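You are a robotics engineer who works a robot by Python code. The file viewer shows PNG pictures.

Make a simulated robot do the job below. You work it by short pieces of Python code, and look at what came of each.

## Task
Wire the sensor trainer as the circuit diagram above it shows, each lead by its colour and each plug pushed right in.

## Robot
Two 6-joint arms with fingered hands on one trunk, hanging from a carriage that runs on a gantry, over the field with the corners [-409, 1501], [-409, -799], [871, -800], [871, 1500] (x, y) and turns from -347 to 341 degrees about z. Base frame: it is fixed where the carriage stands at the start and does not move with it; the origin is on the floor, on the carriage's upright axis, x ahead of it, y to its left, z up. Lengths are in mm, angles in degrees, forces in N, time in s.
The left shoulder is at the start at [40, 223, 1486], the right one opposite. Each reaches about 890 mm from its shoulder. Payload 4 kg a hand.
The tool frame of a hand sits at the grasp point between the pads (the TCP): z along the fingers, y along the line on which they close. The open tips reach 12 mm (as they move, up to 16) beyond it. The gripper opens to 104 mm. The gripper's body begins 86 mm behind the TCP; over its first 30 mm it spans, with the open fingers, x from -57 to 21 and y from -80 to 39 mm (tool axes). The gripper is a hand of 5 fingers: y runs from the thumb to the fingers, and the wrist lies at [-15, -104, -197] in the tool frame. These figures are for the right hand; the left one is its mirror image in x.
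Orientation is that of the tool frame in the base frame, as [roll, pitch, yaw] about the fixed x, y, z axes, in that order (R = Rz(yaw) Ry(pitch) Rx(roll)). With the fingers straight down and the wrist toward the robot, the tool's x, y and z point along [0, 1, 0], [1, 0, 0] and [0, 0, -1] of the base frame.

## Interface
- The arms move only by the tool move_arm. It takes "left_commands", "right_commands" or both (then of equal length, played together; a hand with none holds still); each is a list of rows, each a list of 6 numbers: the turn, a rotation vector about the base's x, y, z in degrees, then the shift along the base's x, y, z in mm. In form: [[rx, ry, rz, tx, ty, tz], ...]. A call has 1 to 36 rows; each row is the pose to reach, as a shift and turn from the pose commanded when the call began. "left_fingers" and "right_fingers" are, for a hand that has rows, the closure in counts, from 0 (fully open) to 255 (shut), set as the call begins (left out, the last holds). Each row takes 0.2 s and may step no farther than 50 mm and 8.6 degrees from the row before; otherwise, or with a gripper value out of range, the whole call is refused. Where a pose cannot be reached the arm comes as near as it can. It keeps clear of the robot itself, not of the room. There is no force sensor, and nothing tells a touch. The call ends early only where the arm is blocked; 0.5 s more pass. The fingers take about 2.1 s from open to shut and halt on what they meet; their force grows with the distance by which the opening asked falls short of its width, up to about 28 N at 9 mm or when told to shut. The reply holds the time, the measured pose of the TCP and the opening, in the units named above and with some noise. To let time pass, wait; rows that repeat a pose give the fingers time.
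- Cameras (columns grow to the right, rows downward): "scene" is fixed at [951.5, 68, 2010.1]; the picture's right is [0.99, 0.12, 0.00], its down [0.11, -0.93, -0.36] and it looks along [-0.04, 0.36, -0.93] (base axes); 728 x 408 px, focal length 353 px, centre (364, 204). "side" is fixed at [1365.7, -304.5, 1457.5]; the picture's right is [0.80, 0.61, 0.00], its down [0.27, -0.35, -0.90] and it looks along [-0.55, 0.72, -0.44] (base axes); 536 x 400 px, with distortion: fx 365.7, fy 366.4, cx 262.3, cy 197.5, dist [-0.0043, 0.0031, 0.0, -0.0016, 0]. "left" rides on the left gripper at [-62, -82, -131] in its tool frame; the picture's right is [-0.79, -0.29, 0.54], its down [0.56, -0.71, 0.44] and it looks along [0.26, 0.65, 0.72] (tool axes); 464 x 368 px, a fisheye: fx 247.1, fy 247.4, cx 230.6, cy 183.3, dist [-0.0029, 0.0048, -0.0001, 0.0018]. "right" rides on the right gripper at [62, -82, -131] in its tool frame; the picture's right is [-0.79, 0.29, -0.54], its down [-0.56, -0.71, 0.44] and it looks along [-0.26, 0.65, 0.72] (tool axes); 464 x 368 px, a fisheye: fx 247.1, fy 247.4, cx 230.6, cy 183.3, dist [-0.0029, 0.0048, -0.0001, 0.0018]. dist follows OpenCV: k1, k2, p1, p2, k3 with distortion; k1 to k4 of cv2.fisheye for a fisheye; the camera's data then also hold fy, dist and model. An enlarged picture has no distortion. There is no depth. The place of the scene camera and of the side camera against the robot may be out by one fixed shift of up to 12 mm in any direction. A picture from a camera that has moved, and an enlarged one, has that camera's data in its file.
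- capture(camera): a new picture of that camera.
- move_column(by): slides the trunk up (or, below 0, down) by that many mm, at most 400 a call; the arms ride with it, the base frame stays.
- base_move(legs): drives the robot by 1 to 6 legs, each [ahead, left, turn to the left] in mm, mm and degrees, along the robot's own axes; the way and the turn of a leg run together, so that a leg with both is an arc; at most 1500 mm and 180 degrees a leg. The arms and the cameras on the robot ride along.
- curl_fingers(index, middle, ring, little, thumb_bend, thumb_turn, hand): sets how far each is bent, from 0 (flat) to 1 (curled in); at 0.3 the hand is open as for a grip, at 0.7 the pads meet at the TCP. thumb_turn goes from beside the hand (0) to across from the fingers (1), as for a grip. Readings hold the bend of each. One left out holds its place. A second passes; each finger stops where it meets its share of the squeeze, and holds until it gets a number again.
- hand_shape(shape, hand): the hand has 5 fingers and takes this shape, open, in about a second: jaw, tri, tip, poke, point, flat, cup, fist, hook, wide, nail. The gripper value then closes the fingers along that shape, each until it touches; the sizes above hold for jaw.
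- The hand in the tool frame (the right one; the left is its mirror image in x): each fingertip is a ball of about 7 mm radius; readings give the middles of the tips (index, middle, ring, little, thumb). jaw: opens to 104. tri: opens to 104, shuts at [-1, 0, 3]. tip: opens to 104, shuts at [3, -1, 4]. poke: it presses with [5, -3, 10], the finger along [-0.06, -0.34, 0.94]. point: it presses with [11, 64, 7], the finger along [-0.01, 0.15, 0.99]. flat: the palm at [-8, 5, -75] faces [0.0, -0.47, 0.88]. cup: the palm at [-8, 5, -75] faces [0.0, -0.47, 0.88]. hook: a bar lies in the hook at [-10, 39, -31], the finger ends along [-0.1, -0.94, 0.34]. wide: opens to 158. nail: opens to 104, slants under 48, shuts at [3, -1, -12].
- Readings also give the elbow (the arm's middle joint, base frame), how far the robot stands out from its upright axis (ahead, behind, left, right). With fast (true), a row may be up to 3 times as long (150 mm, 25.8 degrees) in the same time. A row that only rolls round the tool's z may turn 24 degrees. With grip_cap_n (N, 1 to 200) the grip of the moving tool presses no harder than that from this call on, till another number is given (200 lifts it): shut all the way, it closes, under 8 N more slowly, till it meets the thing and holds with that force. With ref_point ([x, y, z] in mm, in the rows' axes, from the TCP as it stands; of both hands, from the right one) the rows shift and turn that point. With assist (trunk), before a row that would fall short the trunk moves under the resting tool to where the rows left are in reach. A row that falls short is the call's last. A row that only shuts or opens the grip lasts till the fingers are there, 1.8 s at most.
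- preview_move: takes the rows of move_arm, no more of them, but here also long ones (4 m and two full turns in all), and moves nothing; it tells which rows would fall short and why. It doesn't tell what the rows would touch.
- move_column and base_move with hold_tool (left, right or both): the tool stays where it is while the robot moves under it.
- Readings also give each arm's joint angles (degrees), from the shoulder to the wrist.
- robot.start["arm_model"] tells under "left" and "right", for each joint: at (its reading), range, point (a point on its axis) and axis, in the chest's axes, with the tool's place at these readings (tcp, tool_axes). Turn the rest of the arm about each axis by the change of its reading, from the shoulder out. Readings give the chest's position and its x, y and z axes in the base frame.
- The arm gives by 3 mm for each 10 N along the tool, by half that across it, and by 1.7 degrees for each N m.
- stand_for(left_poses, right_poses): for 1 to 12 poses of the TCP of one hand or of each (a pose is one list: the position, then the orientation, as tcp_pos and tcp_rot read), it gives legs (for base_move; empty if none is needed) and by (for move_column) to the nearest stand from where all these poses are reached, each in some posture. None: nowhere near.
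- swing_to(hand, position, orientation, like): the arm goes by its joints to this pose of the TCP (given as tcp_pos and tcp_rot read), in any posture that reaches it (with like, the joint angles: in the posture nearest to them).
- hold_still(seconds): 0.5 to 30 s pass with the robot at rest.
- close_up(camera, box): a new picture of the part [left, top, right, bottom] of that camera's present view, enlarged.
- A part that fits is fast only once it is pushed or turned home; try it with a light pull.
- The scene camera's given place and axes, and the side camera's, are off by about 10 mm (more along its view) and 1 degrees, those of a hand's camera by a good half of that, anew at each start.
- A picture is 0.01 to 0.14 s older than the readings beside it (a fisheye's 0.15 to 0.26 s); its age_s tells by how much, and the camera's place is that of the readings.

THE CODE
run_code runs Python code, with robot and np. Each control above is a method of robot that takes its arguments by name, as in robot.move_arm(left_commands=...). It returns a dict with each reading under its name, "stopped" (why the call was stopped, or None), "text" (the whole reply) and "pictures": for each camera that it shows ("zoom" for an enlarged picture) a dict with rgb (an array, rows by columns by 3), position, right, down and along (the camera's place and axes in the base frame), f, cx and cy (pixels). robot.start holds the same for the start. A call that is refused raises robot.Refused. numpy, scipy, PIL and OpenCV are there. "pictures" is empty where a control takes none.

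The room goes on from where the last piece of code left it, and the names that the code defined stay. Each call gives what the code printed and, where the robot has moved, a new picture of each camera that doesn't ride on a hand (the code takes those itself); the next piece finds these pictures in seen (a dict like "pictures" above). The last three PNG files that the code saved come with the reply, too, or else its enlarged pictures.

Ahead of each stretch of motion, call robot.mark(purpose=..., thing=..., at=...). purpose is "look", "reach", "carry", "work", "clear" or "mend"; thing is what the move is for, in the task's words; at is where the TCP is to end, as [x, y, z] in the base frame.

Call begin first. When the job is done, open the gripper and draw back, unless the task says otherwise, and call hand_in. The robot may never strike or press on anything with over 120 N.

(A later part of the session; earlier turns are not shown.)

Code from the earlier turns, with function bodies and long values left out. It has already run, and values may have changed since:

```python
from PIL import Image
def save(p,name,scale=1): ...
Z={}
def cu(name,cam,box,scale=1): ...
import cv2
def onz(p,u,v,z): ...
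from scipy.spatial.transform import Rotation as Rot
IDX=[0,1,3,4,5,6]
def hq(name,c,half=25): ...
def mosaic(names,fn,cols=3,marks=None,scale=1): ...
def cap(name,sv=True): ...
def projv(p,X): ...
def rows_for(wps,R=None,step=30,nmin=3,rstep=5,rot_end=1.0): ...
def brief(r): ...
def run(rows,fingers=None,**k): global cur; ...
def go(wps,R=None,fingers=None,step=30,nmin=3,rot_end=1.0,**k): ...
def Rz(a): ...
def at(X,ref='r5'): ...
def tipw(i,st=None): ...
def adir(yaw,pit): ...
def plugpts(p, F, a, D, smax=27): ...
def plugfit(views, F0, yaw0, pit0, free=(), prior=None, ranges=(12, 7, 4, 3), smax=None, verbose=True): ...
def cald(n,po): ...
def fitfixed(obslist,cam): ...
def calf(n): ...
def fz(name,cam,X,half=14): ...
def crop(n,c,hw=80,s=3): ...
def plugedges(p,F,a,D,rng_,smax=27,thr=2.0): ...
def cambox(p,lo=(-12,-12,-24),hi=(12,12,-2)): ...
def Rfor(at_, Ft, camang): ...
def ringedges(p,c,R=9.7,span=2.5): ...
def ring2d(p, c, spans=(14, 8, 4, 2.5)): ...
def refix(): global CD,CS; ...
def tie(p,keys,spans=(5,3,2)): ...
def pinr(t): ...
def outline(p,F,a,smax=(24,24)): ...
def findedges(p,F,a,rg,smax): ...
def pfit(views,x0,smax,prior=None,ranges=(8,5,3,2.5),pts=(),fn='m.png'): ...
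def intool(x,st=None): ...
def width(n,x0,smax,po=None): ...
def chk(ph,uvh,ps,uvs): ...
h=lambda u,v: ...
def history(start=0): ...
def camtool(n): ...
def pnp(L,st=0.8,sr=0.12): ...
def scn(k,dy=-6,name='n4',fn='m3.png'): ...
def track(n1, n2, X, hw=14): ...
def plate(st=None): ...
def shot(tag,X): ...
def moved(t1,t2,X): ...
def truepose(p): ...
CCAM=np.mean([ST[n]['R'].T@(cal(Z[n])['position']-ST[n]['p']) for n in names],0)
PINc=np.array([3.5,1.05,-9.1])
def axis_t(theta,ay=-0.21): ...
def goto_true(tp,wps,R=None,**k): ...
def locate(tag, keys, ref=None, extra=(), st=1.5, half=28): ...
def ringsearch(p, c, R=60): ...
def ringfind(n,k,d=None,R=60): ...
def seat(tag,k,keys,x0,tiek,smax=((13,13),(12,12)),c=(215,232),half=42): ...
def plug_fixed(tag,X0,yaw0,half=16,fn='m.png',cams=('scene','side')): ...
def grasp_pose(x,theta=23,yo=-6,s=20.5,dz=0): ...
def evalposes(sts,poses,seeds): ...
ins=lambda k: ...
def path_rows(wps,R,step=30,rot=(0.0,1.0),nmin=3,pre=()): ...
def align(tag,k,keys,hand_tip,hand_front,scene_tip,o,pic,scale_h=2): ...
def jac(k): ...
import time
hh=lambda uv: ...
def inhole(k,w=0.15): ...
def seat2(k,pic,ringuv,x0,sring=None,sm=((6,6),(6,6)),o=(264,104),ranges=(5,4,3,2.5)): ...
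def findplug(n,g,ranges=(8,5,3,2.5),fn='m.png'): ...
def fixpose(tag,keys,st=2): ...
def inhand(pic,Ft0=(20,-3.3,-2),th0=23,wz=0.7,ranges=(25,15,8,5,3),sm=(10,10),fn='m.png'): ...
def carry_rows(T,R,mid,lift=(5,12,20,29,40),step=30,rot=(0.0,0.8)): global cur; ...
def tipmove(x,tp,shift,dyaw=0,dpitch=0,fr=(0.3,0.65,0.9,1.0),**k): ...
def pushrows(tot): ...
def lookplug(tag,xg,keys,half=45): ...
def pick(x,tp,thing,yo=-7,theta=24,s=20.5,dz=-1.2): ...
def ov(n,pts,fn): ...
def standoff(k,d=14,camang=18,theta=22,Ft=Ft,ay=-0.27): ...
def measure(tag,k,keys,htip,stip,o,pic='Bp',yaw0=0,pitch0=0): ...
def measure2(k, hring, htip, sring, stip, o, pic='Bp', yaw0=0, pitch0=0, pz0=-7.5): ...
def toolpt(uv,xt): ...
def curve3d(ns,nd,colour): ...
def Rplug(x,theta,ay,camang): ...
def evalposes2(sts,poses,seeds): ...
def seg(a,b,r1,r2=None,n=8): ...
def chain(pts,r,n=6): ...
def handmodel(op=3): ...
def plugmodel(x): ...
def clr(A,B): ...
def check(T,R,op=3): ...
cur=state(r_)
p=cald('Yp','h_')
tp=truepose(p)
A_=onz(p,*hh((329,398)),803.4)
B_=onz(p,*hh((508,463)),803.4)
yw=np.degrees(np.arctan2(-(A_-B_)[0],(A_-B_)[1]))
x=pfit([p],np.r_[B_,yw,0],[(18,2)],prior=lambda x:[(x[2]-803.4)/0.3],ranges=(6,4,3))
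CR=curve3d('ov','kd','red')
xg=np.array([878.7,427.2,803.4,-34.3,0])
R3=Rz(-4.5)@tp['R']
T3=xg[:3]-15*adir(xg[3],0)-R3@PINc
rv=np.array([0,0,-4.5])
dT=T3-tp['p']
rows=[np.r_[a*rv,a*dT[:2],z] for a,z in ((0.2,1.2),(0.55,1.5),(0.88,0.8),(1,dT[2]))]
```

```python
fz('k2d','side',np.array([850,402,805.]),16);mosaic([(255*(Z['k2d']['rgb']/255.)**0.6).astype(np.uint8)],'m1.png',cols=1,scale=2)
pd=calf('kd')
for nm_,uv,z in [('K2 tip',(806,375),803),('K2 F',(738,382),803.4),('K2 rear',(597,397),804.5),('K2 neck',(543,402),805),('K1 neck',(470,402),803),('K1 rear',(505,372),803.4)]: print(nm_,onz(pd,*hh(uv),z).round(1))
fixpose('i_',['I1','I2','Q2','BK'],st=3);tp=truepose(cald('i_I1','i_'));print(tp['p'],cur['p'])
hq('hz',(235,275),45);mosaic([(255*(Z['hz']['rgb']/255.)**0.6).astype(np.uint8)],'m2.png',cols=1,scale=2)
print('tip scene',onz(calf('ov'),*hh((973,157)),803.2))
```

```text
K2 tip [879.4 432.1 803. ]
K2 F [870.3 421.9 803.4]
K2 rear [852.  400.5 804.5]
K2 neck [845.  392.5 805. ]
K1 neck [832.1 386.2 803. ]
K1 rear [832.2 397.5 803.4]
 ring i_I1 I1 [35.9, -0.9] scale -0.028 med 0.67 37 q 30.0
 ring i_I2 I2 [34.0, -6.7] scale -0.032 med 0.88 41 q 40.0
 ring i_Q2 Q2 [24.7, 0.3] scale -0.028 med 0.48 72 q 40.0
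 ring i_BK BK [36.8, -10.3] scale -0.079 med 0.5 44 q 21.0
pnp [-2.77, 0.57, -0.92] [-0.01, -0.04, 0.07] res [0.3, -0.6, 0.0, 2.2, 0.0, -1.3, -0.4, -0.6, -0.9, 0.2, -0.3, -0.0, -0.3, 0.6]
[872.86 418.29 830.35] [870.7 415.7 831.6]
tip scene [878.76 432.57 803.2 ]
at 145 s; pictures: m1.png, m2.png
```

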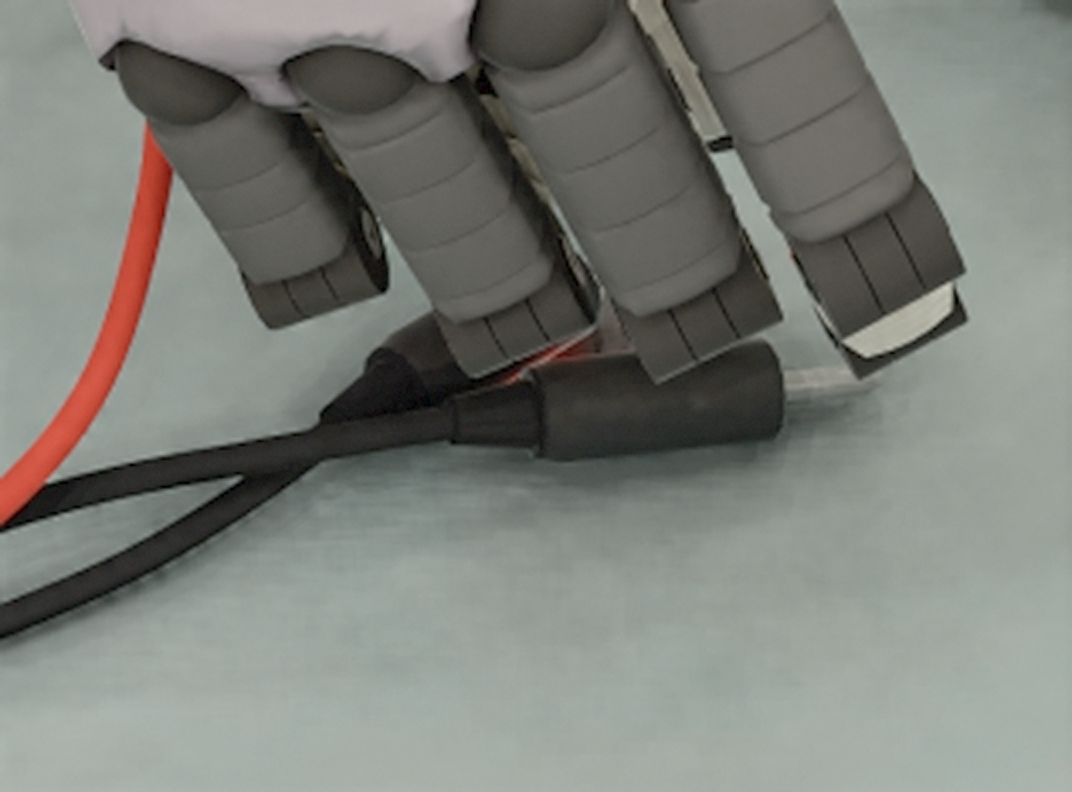

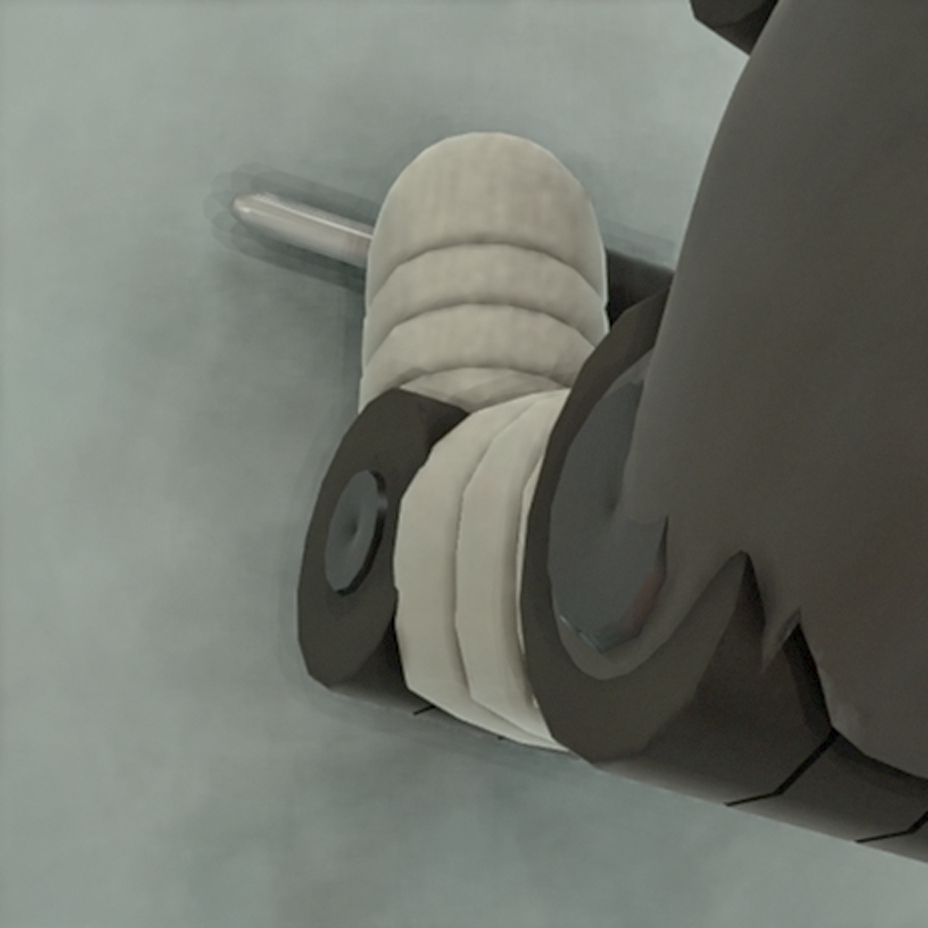

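```python
pd=calf('k2d');pd['skip']=(1,)
xK2=pfit([pd],[870.2,421.8,803.4,-40.5,-2],[(26,26)],prior=lambda x:[(x[2]-803.4)/0.05,(x[4]+2)/1.0],ranges=(6,4,3,2.5),pts=[(0,13.95,projv(pd,np.array([879.1,432.3,803])),0.7)],fn='m1.png')
best=[]
for yw in (-10,-5,0,5):
    xk=np.r_[np.array([832.2,397.5,803.4])+30.5*adir(yw,0),yw,0];Xo=outline(pd,xk[:3],adir(yw,0),(30,30))[0];best.append(projv(pd,Xo))
im=(255*(Z['k2d']['rgb']/255.)**0.6).astype(np.uint8);im=cv2.resize(im,None,fx=2,fy=2,interpolation=cv2.INTER_CUBIC)
for q_,col in zip(best,((255,0,0),(0,255,0),(0,120,255),(255,255,0))):
    for u,v in q_: cv2.circle(im,(int(u*2+.5),int(v*2+.5)),1,col,-1)
Image.fromarray(cv2.resize(im[200:500,300:750],None,fx=3,fy=3,interpolation=cv2.INTER_CUBIC)).save('m2.png')
```

```text
F [870.32, 421.92, 803.4] yaw/pitch [-39.2, -3.1] tip [879.12, 432.72, 802.64] [(54, 50, 0.24)]
at 145 s; pictures: m1.png, m2.png
```

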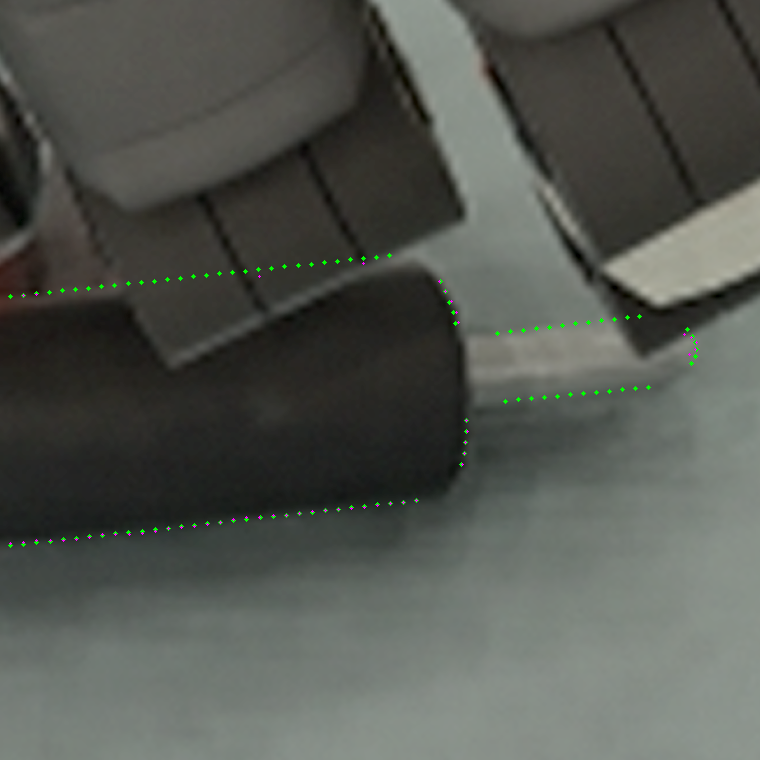

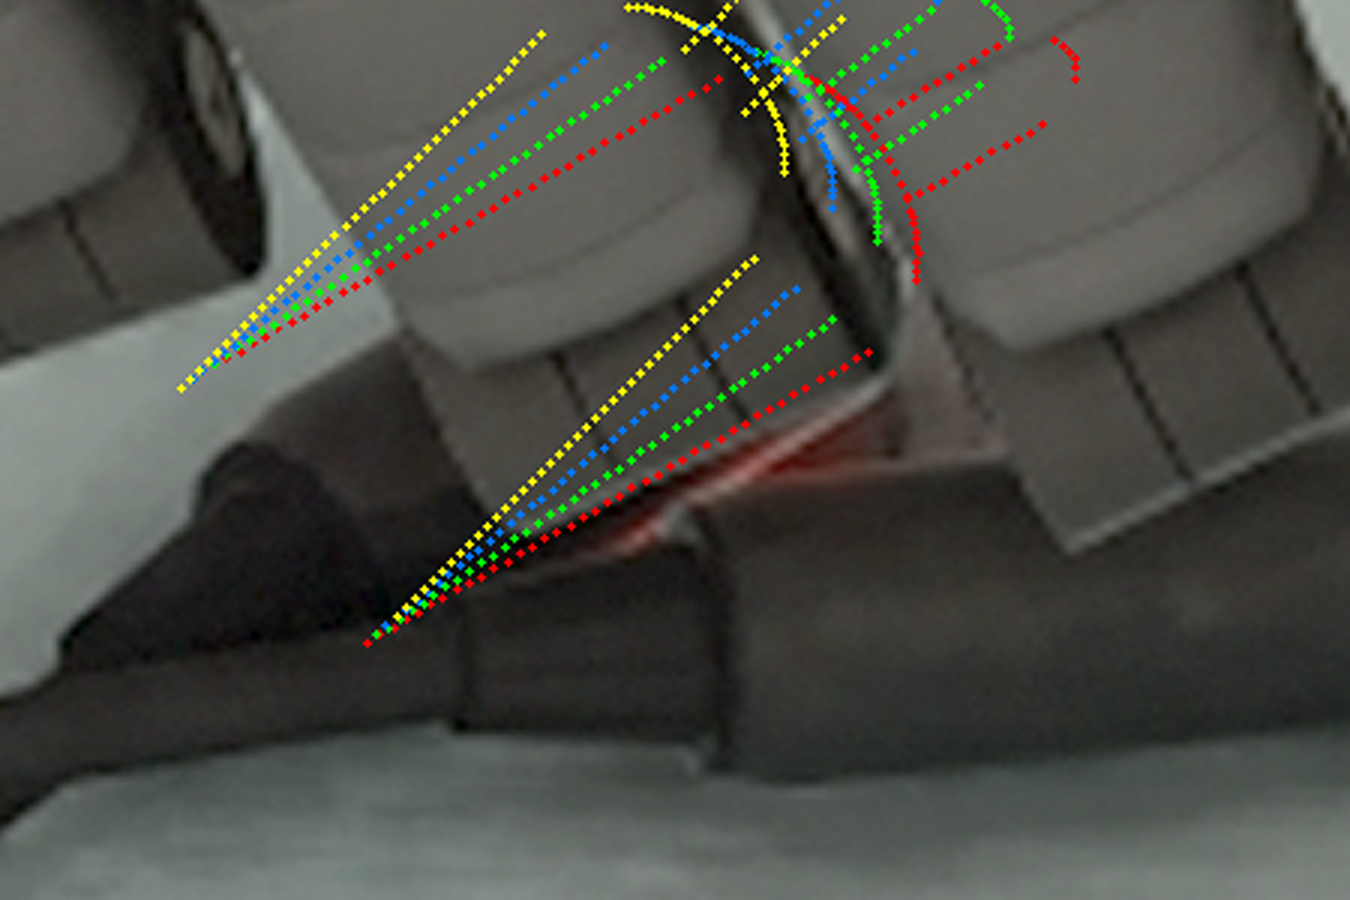

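```python
xK1=np.array([838.9,426.5,803.4,-10,0]);k1b,k1p=plugmodel(xK1)
st1=(338.2,-76.5,93.8,1383)
for s_ in (5,6.5,8,10):
    for yo in (-8,-12):
        T,R=grasp_pose(xK2,23,yo,s_,0.3);c_=check(T,R,4);print(s_,yo,{k:round(float(c_[k]),1) for k in ('k1b','k1p','th','ix','tab')})
for F_ in ((915,425),(930,420),(945,410)):
    ps_=[grasp_pose(np.array([*F_,803.4,yw,0]),24,-8,s_,0) for yw,s_ in ((-25,6.5),(-25,20),(-40,20),(-55,20))]
    Q,mg=evalposes2([st1],ps_,[cur['q'][IDX]]);print(F_,mg.round(),Q[0,:,2].round(),Q[0,:,5].round(),[(T+R@CCAM).round().tolist() for T,R in ps_])
print(evalposes2([st1],[standoff('I2',14,20),standoff('I2',-24,20)],[cur['q'][IDX]]))
```

```text
5 -8 {'k1b': -0.1, 'k1p': 0.2, 'th': 807.6, 'ix': 807.1, 'tab': 4.5}
5 -12 {'k1b': 1.2, 'k1p': 0.5, 'th': 807.6, 'ix': 807.1, 'tab': 4.5}
6.5 -8 {'k1b': -1.5, 'k1p': -0.2, 'th': 807.6, 'ix': 807.1, 'tab': 4.5}
6.5 -12 {'k1b': -0.1, 'k1p': 0.2, 'th': 807.6, 'ix': 807.1, 'tab': 4.5}
8 -8 {'k1b': -2.9, 'k1p': -0.5, 'th': 807.6, 'ix': 807.1, 'tab': 4.5}
8 -12 {'k1b': -1.5, 'k1p': -0.2, 'th': 807.6, 'ix': 807.1, 'tab': 4.5}
10 -8 {'k1b': -4.4, 'k1p': -1.0, 'th': 807.6, 'ix': 807.1, 'tab': 4.5}
10 -12 {'k1b': -3.3, 'k1p': -0.6, 'th': 807.6, 'ix': 807.1, 'tab': 4.5}
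(915, 425) [[ 26.  26.  14. -53.]] [43. 48. 35. 12.] [138. 138. 150. 163.] [[858.0, 464.0, 947.0], [852.0, 452.0, 947.0], [861.0, 467.0, 947.0], [874.0, 480.0, 947.0]]
(930, 420) [[ 27.  27.  15. -20.]] [42. 47. 34. 18.] [137. 137. 149. 160.] [[873.0, 459.0, 947.0], [867.0, 447.0, 947.0], [876.0, 462.0, 947.0], [889.0, 475.0, 947.0]]
(945, 410) [[ 28.  27.  16. -36.]] [42. 48. 35. 14.] [136. 137. 148. 160.] [[888.0, 449.0, 947.0], [882.0, 437.0, 947.0], [891.0, 452.0, 947.0], [904.0, 465.0, 947.0]]
(array([[[ 21.08,  25.78,  52.54,  -9.75, -65.35, 113.18],
        [ 32.45,  23.5 ,  35.63, -14.62, -58.59, 112.91]]]), array([[48.78, 33.63]]))
at 145 s; pictures: none, as the robot has not moved
```

```python
TF,RF=grasp_pose(xK2,23,-11,6,-0.6);print(TF-tp['p'],Rot.from_matrix(RF@tp['R'].T).as_rotvec(degrees=True))
robot.mark(purpose='reach',thing='first plug of the black lead',at=[float(v) for v in TF])
goto_true(tp,[TF+[0.5,0,26],TF+[0,0,12],TF],RF,step=9,rot_end=0.45)
time.sleep(0.4)
hq('Yp',(232,232),46);save(Z['Yp'],'m2.png',2)
```

```text
[ -7.31   0.42 -37.2 ] [ -0.84   0.87 -10.49]
t 146.4 p [864.3 416.8 796.6] rot [-175.4, -22.0, 38.2] w 21.3 tips [  7.   17.9 -11.8] [  1.2 -18.1 -12.4] q [ 26.  15.   0.  37. -23. -78. 152.] chest z 1383.1 stopped None
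  ! right joints allow a turn about the tool's z of: [30.0, -120.0]
at 147 s; pictures: scene, side, m2.png
```

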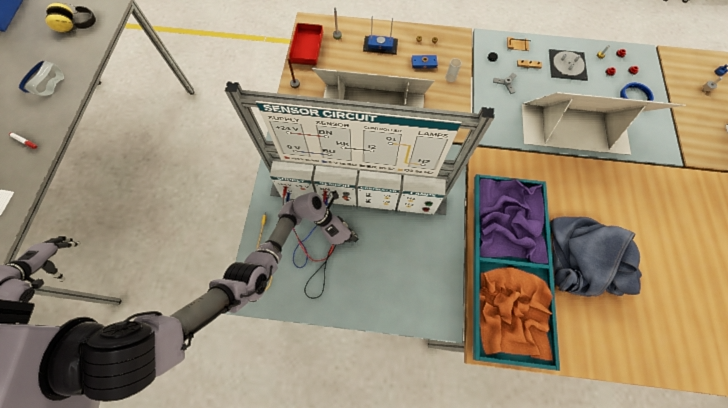

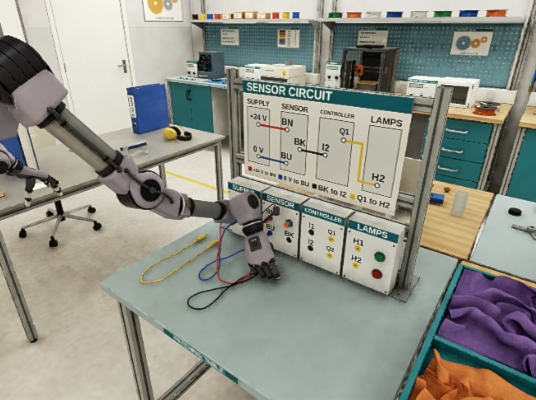

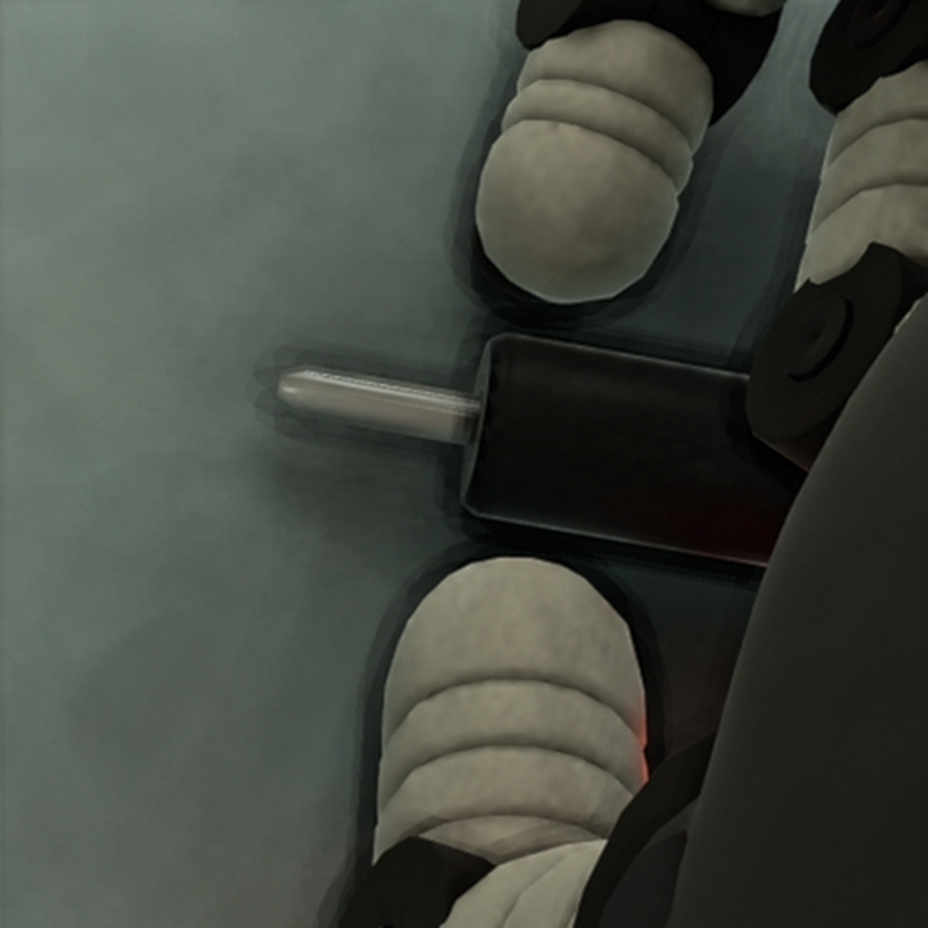

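```python
run([[0]*6,[0]*6,[0,0,0,0,0,0.4],[0,0,0,0,0,0.8]],fingers=255,grip_cap_n=7)
time.sleep(0.4)
hq('Yp',(232,232),46);save(Z['Yp'],'m2.png',2)
xE=np.array([936,422,803.4,-28,0.]);TE,RE=grasp_pose(xE,23,-11,5,2.0)
Tc=TF+[0,0,0.8];rv=Rot.from_matrix(RE@RF.T).as_rotvec(degrees=True);dT=TE-Tc;print(TE,rv,dT)
rows=[np.r_[a*rv,b*dT[:2],z] for a,b,z in ((0,0,5),(0,0,13),(0,0.02,23),(0.1,0.1,32),(0.3,0.3,37),(0.55,0.56,38),(0.8,0.82,35),(0.95,1.0,28),(1,1.06,19),(1,1.03,10),(1,1,dT[2]+3),(1,1,dT[2]))]
rows=[list(map(float,w)) for w in rows];pv=robot.preview_move(right_commands=rows)['text'];print(pv[:300])
```

```text
t 151.6 p [863.3 417.6 794.2] rot [-175.3, -21.9, 38.1] w 8.2 tips [  6.7   8.  -12. ] [  1.4 -13.2 -14.4] q [ 26.  15.   0.  37. -23. -78. 152.] chest z 1383.0 stopped None
  ! right joints allow a turn about the tool's z of: [30.0, -120.0]
[932.41 418.8  795.75] [-0.   0.  11.2] [66.87  0.09  1.8 ]
every row is in reach
right fingertips at the last pose, as now bent (base frame): [[938.0, 411.0, 809.0], [911.0, 391.0, 846.0], [897.0, 379.0, 847.0], [885.0, 368.0, 846.0], [918.0, 420.0, 810.0]]
at 152 s; pictures: scene, side, m2.png
```

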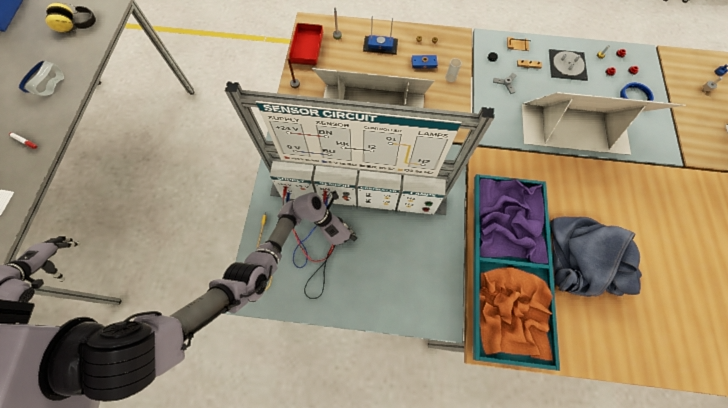

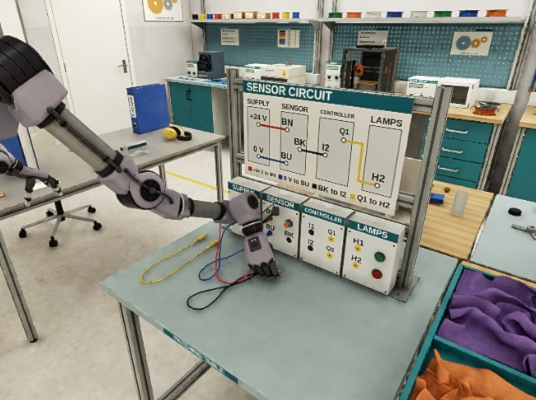

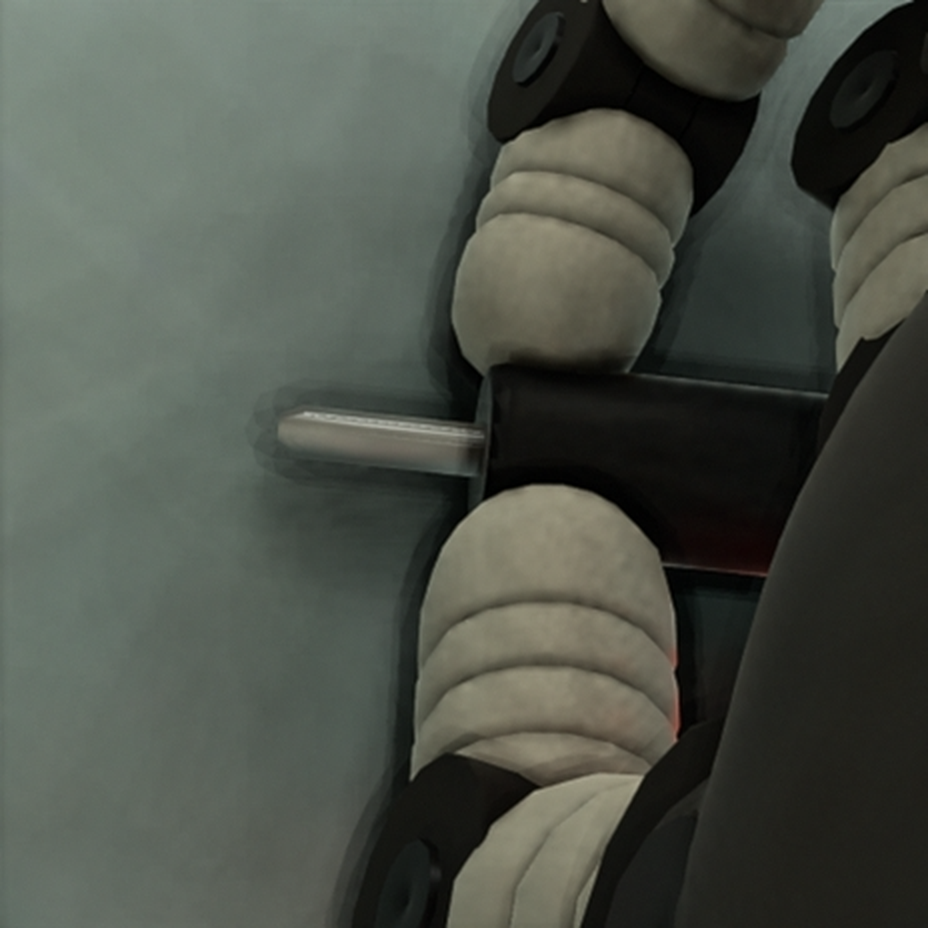

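```python
robot.mark(purpose='mend',thing='lay the black plug clear of its twin to grip it at the middle',at=[float(v) for v in TE])
run(rows,fingers=255,grip_cap_n=9)
time.sleep(0.4)
hq('Yp',(232,232),46);save(Z['Yp'],'m2.png',2);cu('ov','scene',[300,215,390,275],2)
fz('kd','side',np.array([870,390,815.]),36);save(Z['kd'],'m1.png',2)
```

```text
t 154.6 p [929.3 416.8 796.2] rot [-175.7, -21.9, 49.4] w 5.9 tips [  6.9   8.4 -11.1] [  0.4 -13.2 -13.3] q [ 25.  22.   0.  34. -21. -66. 140.] chest z 1383.0 stopped None
  ! right joints allow a turn about the tool's z of: [20.0, -90.0]
ov (408, 728, 3) 2402.7 493.2 -74.8
at 157 s; pictures: scene, side, m2.png, ov.png, m1.png
```

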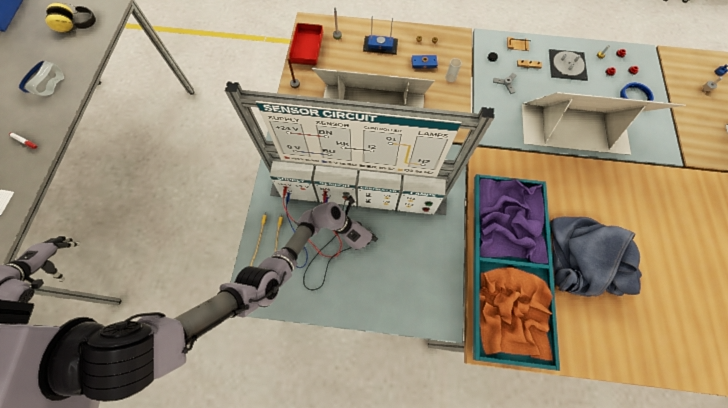

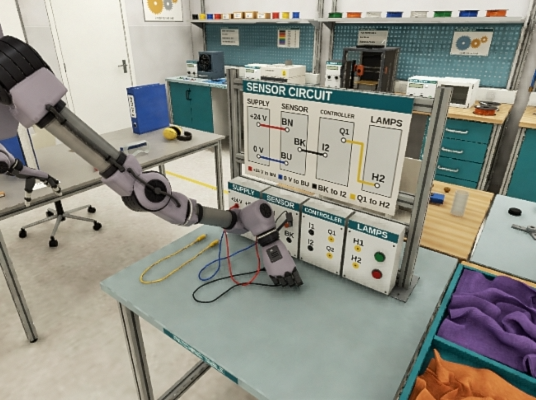

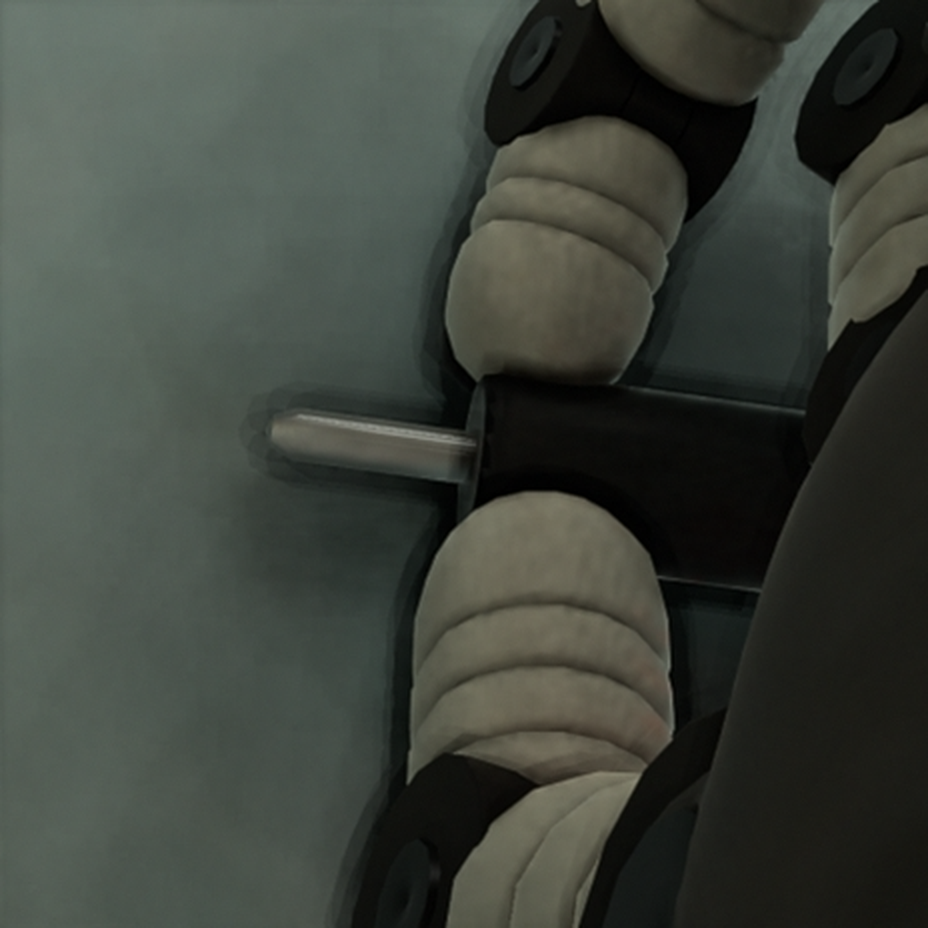

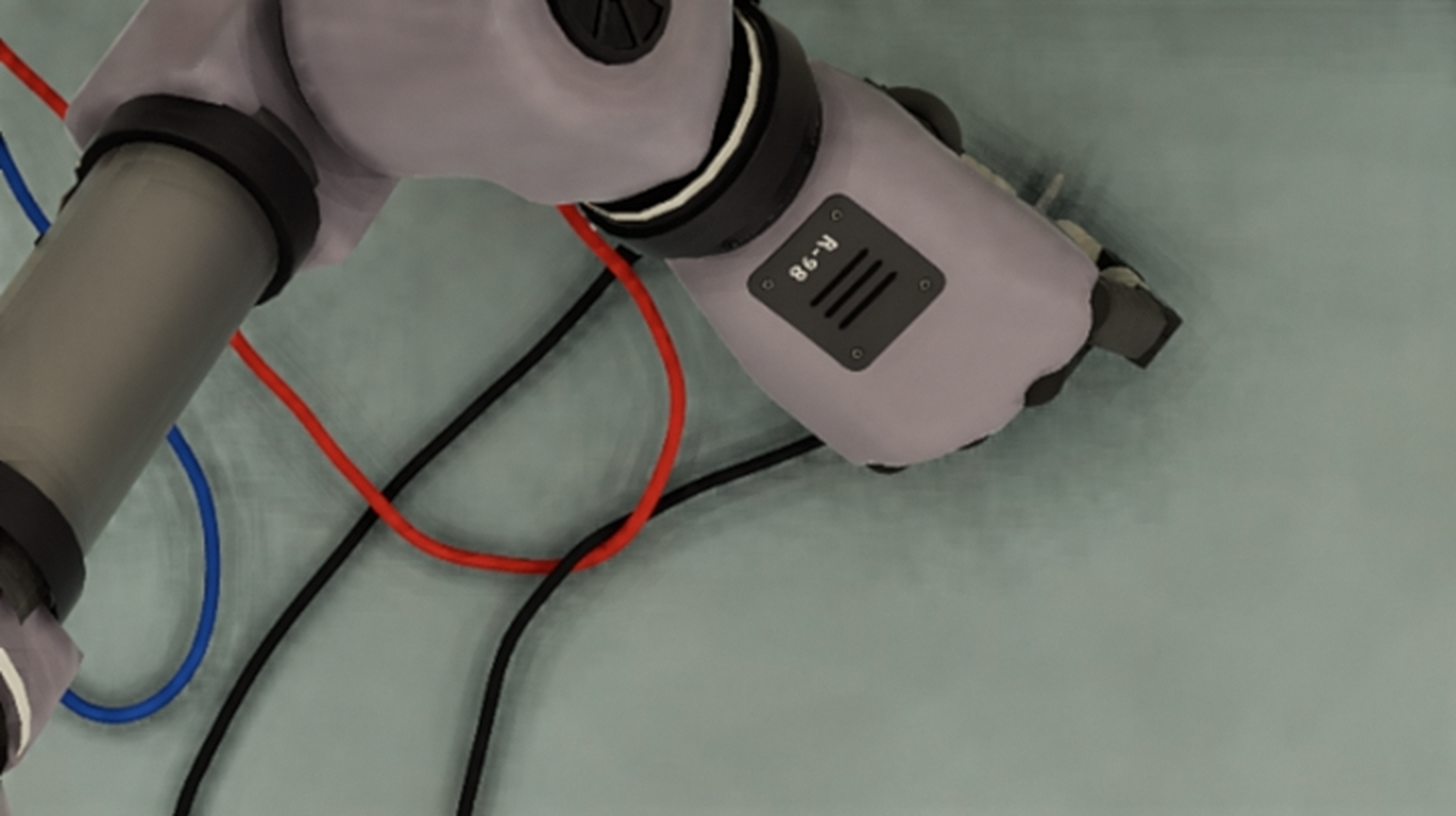

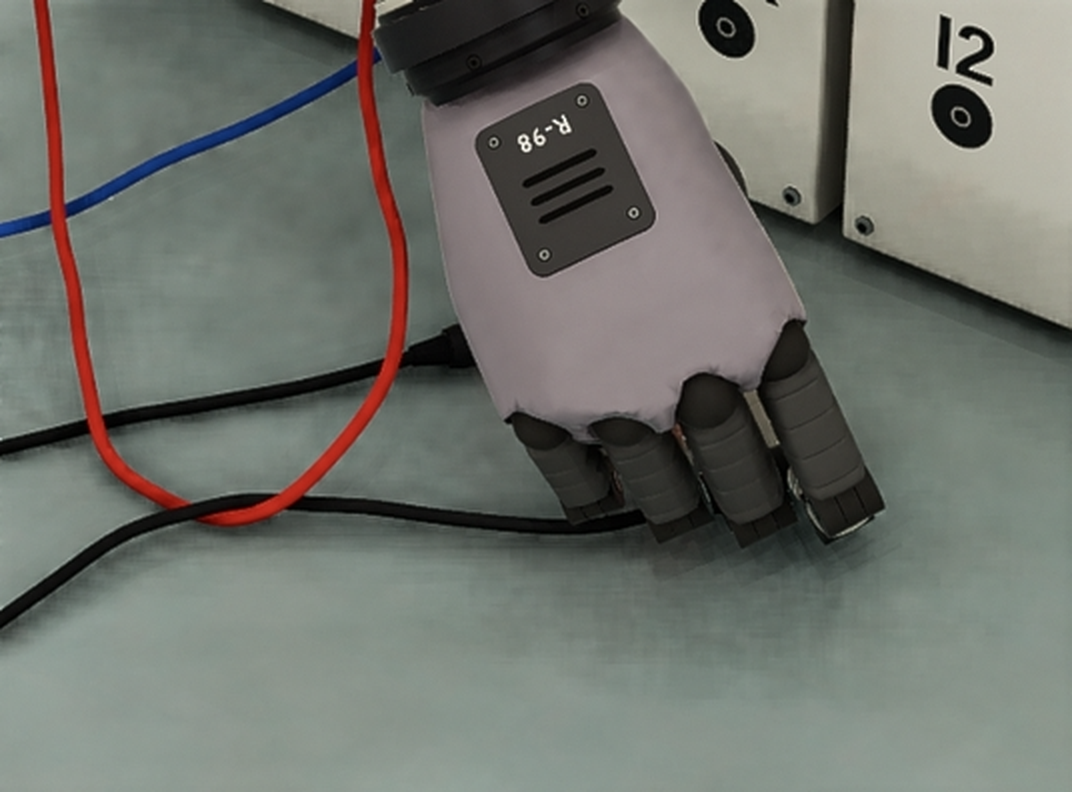

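```python
import inspect
cap('a0')
p=cu('s0','scene',[290,95,410,215],1)
p=cu('s1','side',[220,120,400,300],1)
print(projv(seen['scene'],np.array([933,421,803.])),projv(seen['side'],np.array([933,421,803.])))
import builtins
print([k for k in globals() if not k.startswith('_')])
```

```text
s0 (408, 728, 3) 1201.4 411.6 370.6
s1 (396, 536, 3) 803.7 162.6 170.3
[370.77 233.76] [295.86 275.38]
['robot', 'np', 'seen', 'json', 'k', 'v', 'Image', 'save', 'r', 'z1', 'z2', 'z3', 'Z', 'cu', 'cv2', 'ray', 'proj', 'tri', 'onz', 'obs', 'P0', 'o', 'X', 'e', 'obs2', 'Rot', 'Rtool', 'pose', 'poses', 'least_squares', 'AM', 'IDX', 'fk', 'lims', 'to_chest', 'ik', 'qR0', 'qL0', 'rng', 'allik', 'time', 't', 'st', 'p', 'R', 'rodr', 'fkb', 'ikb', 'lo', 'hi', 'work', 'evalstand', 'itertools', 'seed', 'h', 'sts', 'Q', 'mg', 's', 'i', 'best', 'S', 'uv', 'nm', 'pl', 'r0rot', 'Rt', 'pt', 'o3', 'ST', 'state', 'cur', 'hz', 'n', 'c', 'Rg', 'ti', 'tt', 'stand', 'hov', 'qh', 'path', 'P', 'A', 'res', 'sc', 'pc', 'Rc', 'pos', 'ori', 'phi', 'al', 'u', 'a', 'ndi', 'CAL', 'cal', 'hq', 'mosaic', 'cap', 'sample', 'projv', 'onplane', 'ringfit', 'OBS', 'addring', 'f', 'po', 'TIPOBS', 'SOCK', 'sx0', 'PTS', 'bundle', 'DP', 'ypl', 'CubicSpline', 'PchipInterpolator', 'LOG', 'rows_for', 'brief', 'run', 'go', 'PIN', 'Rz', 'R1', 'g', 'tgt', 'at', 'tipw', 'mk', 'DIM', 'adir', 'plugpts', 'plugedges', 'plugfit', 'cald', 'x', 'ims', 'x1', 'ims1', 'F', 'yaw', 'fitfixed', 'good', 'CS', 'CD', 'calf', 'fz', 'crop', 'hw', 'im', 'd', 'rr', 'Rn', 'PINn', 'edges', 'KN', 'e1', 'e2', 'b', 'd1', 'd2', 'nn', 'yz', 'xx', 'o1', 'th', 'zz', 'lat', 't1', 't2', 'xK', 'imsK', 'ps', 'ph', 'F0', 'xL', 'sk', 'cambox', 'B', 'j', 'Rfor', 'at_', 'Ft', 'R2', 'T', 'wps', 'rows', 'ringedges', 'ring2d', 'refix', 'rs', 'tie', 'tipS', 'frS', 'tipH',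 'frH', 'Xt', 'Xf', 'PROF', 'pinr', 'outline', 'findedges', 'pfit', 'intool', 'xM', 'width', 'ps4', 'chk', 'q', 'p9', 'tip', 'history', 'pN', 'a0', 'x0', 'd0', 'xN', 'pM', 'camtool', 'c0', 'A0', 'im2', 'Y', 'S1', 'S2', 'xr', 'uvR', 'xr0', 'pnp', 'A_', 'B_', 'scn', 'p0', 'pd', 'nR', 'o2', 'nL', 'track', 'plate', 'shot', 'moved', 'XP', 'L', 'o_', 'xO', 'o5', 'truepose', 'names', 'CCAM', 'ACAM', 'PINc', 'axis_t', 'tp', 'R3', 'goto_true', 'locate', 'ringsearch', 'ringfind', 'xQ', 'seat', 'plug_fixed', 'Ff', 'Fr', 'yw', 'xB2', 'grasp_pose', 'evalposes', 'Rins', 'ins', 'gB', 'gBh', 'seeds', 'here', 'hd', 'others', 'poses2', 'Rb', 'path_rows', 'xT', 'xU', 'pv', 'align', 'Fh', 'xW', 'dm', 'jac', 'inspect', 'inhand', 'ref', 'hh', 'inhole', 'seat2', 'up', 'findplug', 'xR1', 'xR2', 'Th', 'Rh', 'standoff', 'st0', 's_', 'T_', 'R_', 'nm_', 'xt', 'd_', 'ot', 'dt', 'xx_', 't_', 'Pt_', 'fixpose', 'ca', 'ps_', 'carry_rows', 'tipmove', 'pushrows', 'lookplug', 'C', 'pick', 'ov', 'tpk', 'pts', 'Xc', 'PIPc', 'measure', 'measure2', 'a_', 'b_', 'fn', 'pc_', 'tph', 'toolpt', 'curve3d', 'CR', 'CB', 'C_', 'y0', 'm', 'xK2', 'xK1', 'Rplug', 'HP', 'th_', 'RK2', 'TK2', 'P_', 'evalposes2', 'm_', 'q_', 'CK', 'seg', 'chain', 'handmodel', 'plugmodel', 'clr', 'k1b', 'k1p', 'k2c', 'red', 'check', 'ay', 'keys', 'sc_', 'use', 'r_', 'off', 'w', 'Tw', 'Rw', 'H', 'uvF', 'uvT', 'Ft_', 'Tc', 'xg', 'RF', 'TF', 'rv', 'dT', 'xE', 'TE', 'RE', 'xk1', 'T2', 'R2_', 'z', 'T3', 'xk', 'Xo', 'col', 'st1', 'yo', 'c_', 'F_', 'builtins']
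at 160 s; pictures: a0.png, s0.png, s1.png
```

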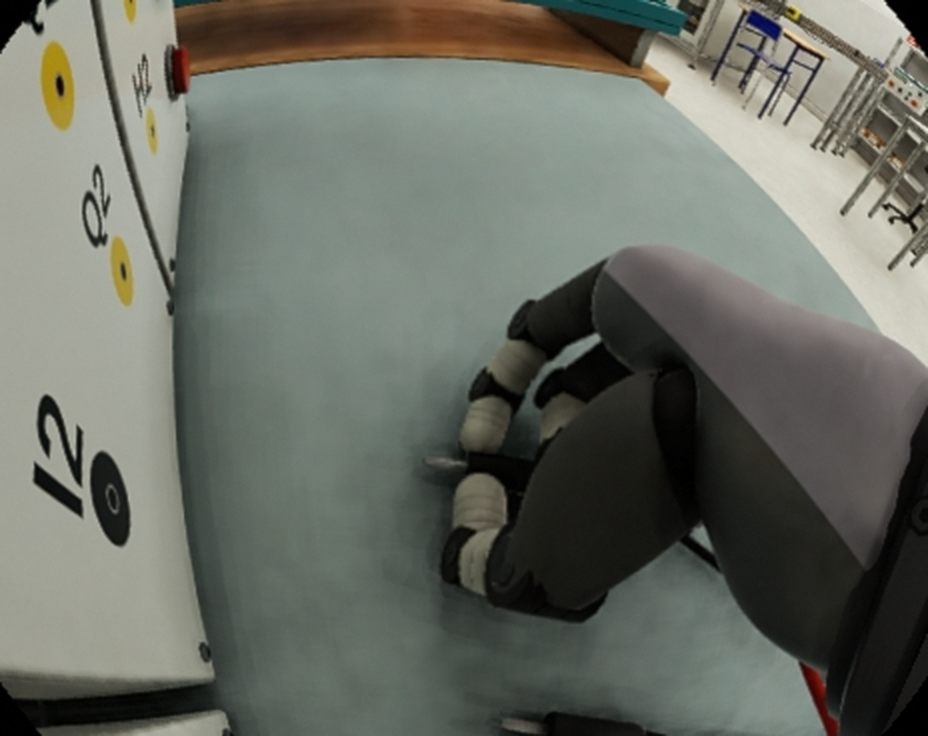

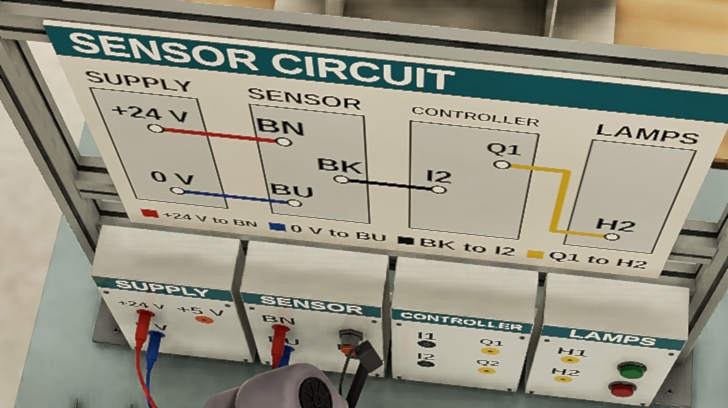

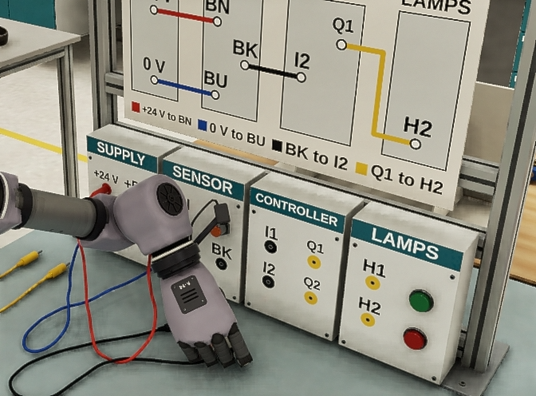

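```python
robot.mark(purpose='mend',thing='black plug',at=[float(v) for v in cur['p']+[0,0,24]])
run([[0]*6],fingers=200)
time.sleep(0.4)
cap('a1')
```

```text
t 161.2 p [929.3 416.8 796.3] rot [-175.8, -21.8, 49.4] w 23.2 tips [  7.2  18.1 -10.8] [  0.8 -19.  -13.1] q [ 25.  22.   0.  34. -21. -66. 140.] chest z 1383.0 stopped None
  ! right joints allow a turn about the tool's z of: [20.0, -90.0]
at 161 s; pictures: scene, side, a1.png
```

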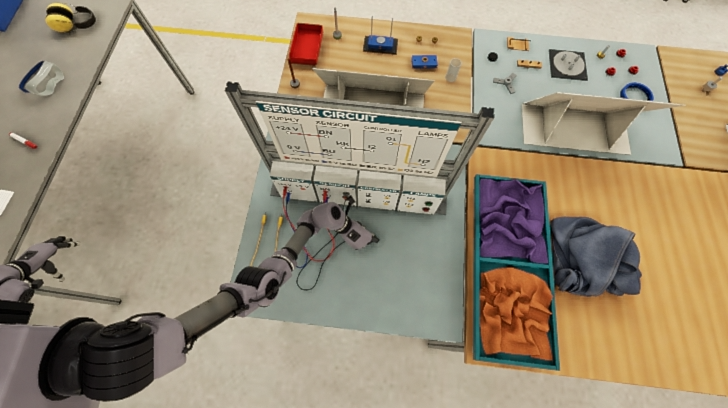

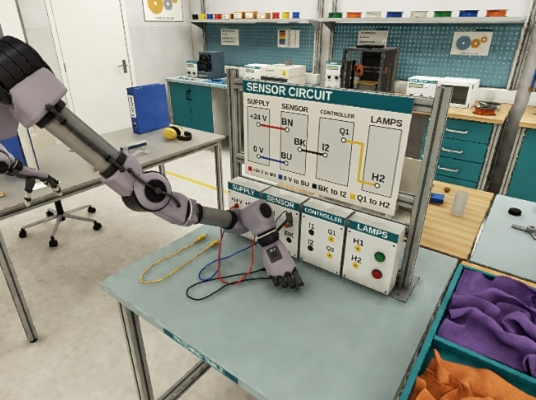

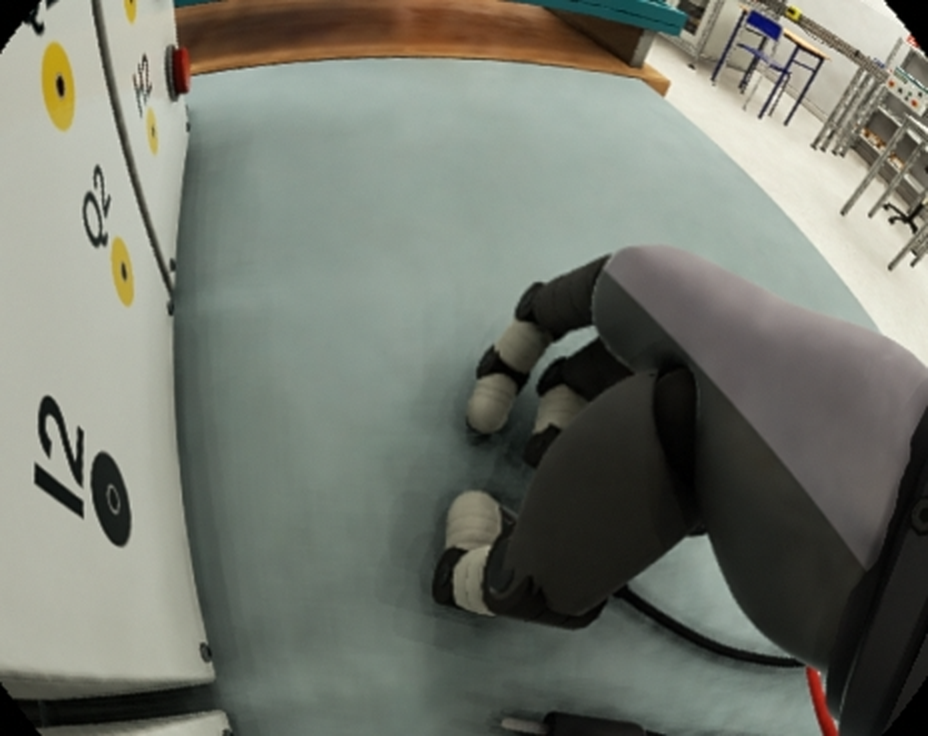

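```python
robot.mark(purpose='mend',thing='black plug',at=[float(v) for v in cur['p']+[0,0,36]])
run([[0,0,0,0,0,5],[0,0,0,0,0,15],[0,0,0,0,0,27],[0,0,0,0,0,36]])
time.sleep(0.4)
cap('a2')
p=cu('s0','scene',[310,205,410,261],1)
p=cu('s1','side',[230,240,330,314],1)
```

```text
t 162.5 p [928.7 417.1 834.7] rot [-175.8, -21.9, 49.6] w 23.1 tips [  7.2  18.1 -10.8] [  0.8 -19.  -13.1] q [ 20.  24.   0.  49. -17. -75. 137.] chest z 1383.0 stopped None
  ! right joints allow a turn about the tool's z of: [40.0, -100.0]
s0 (408, 728, 3) 2572.3 393.1 -7.1
s1 (396, 536, 3) 1955.2 172.8 -226.7
at 162 s; pictures: scene, side, a2.png, s0.png, s1.png
```

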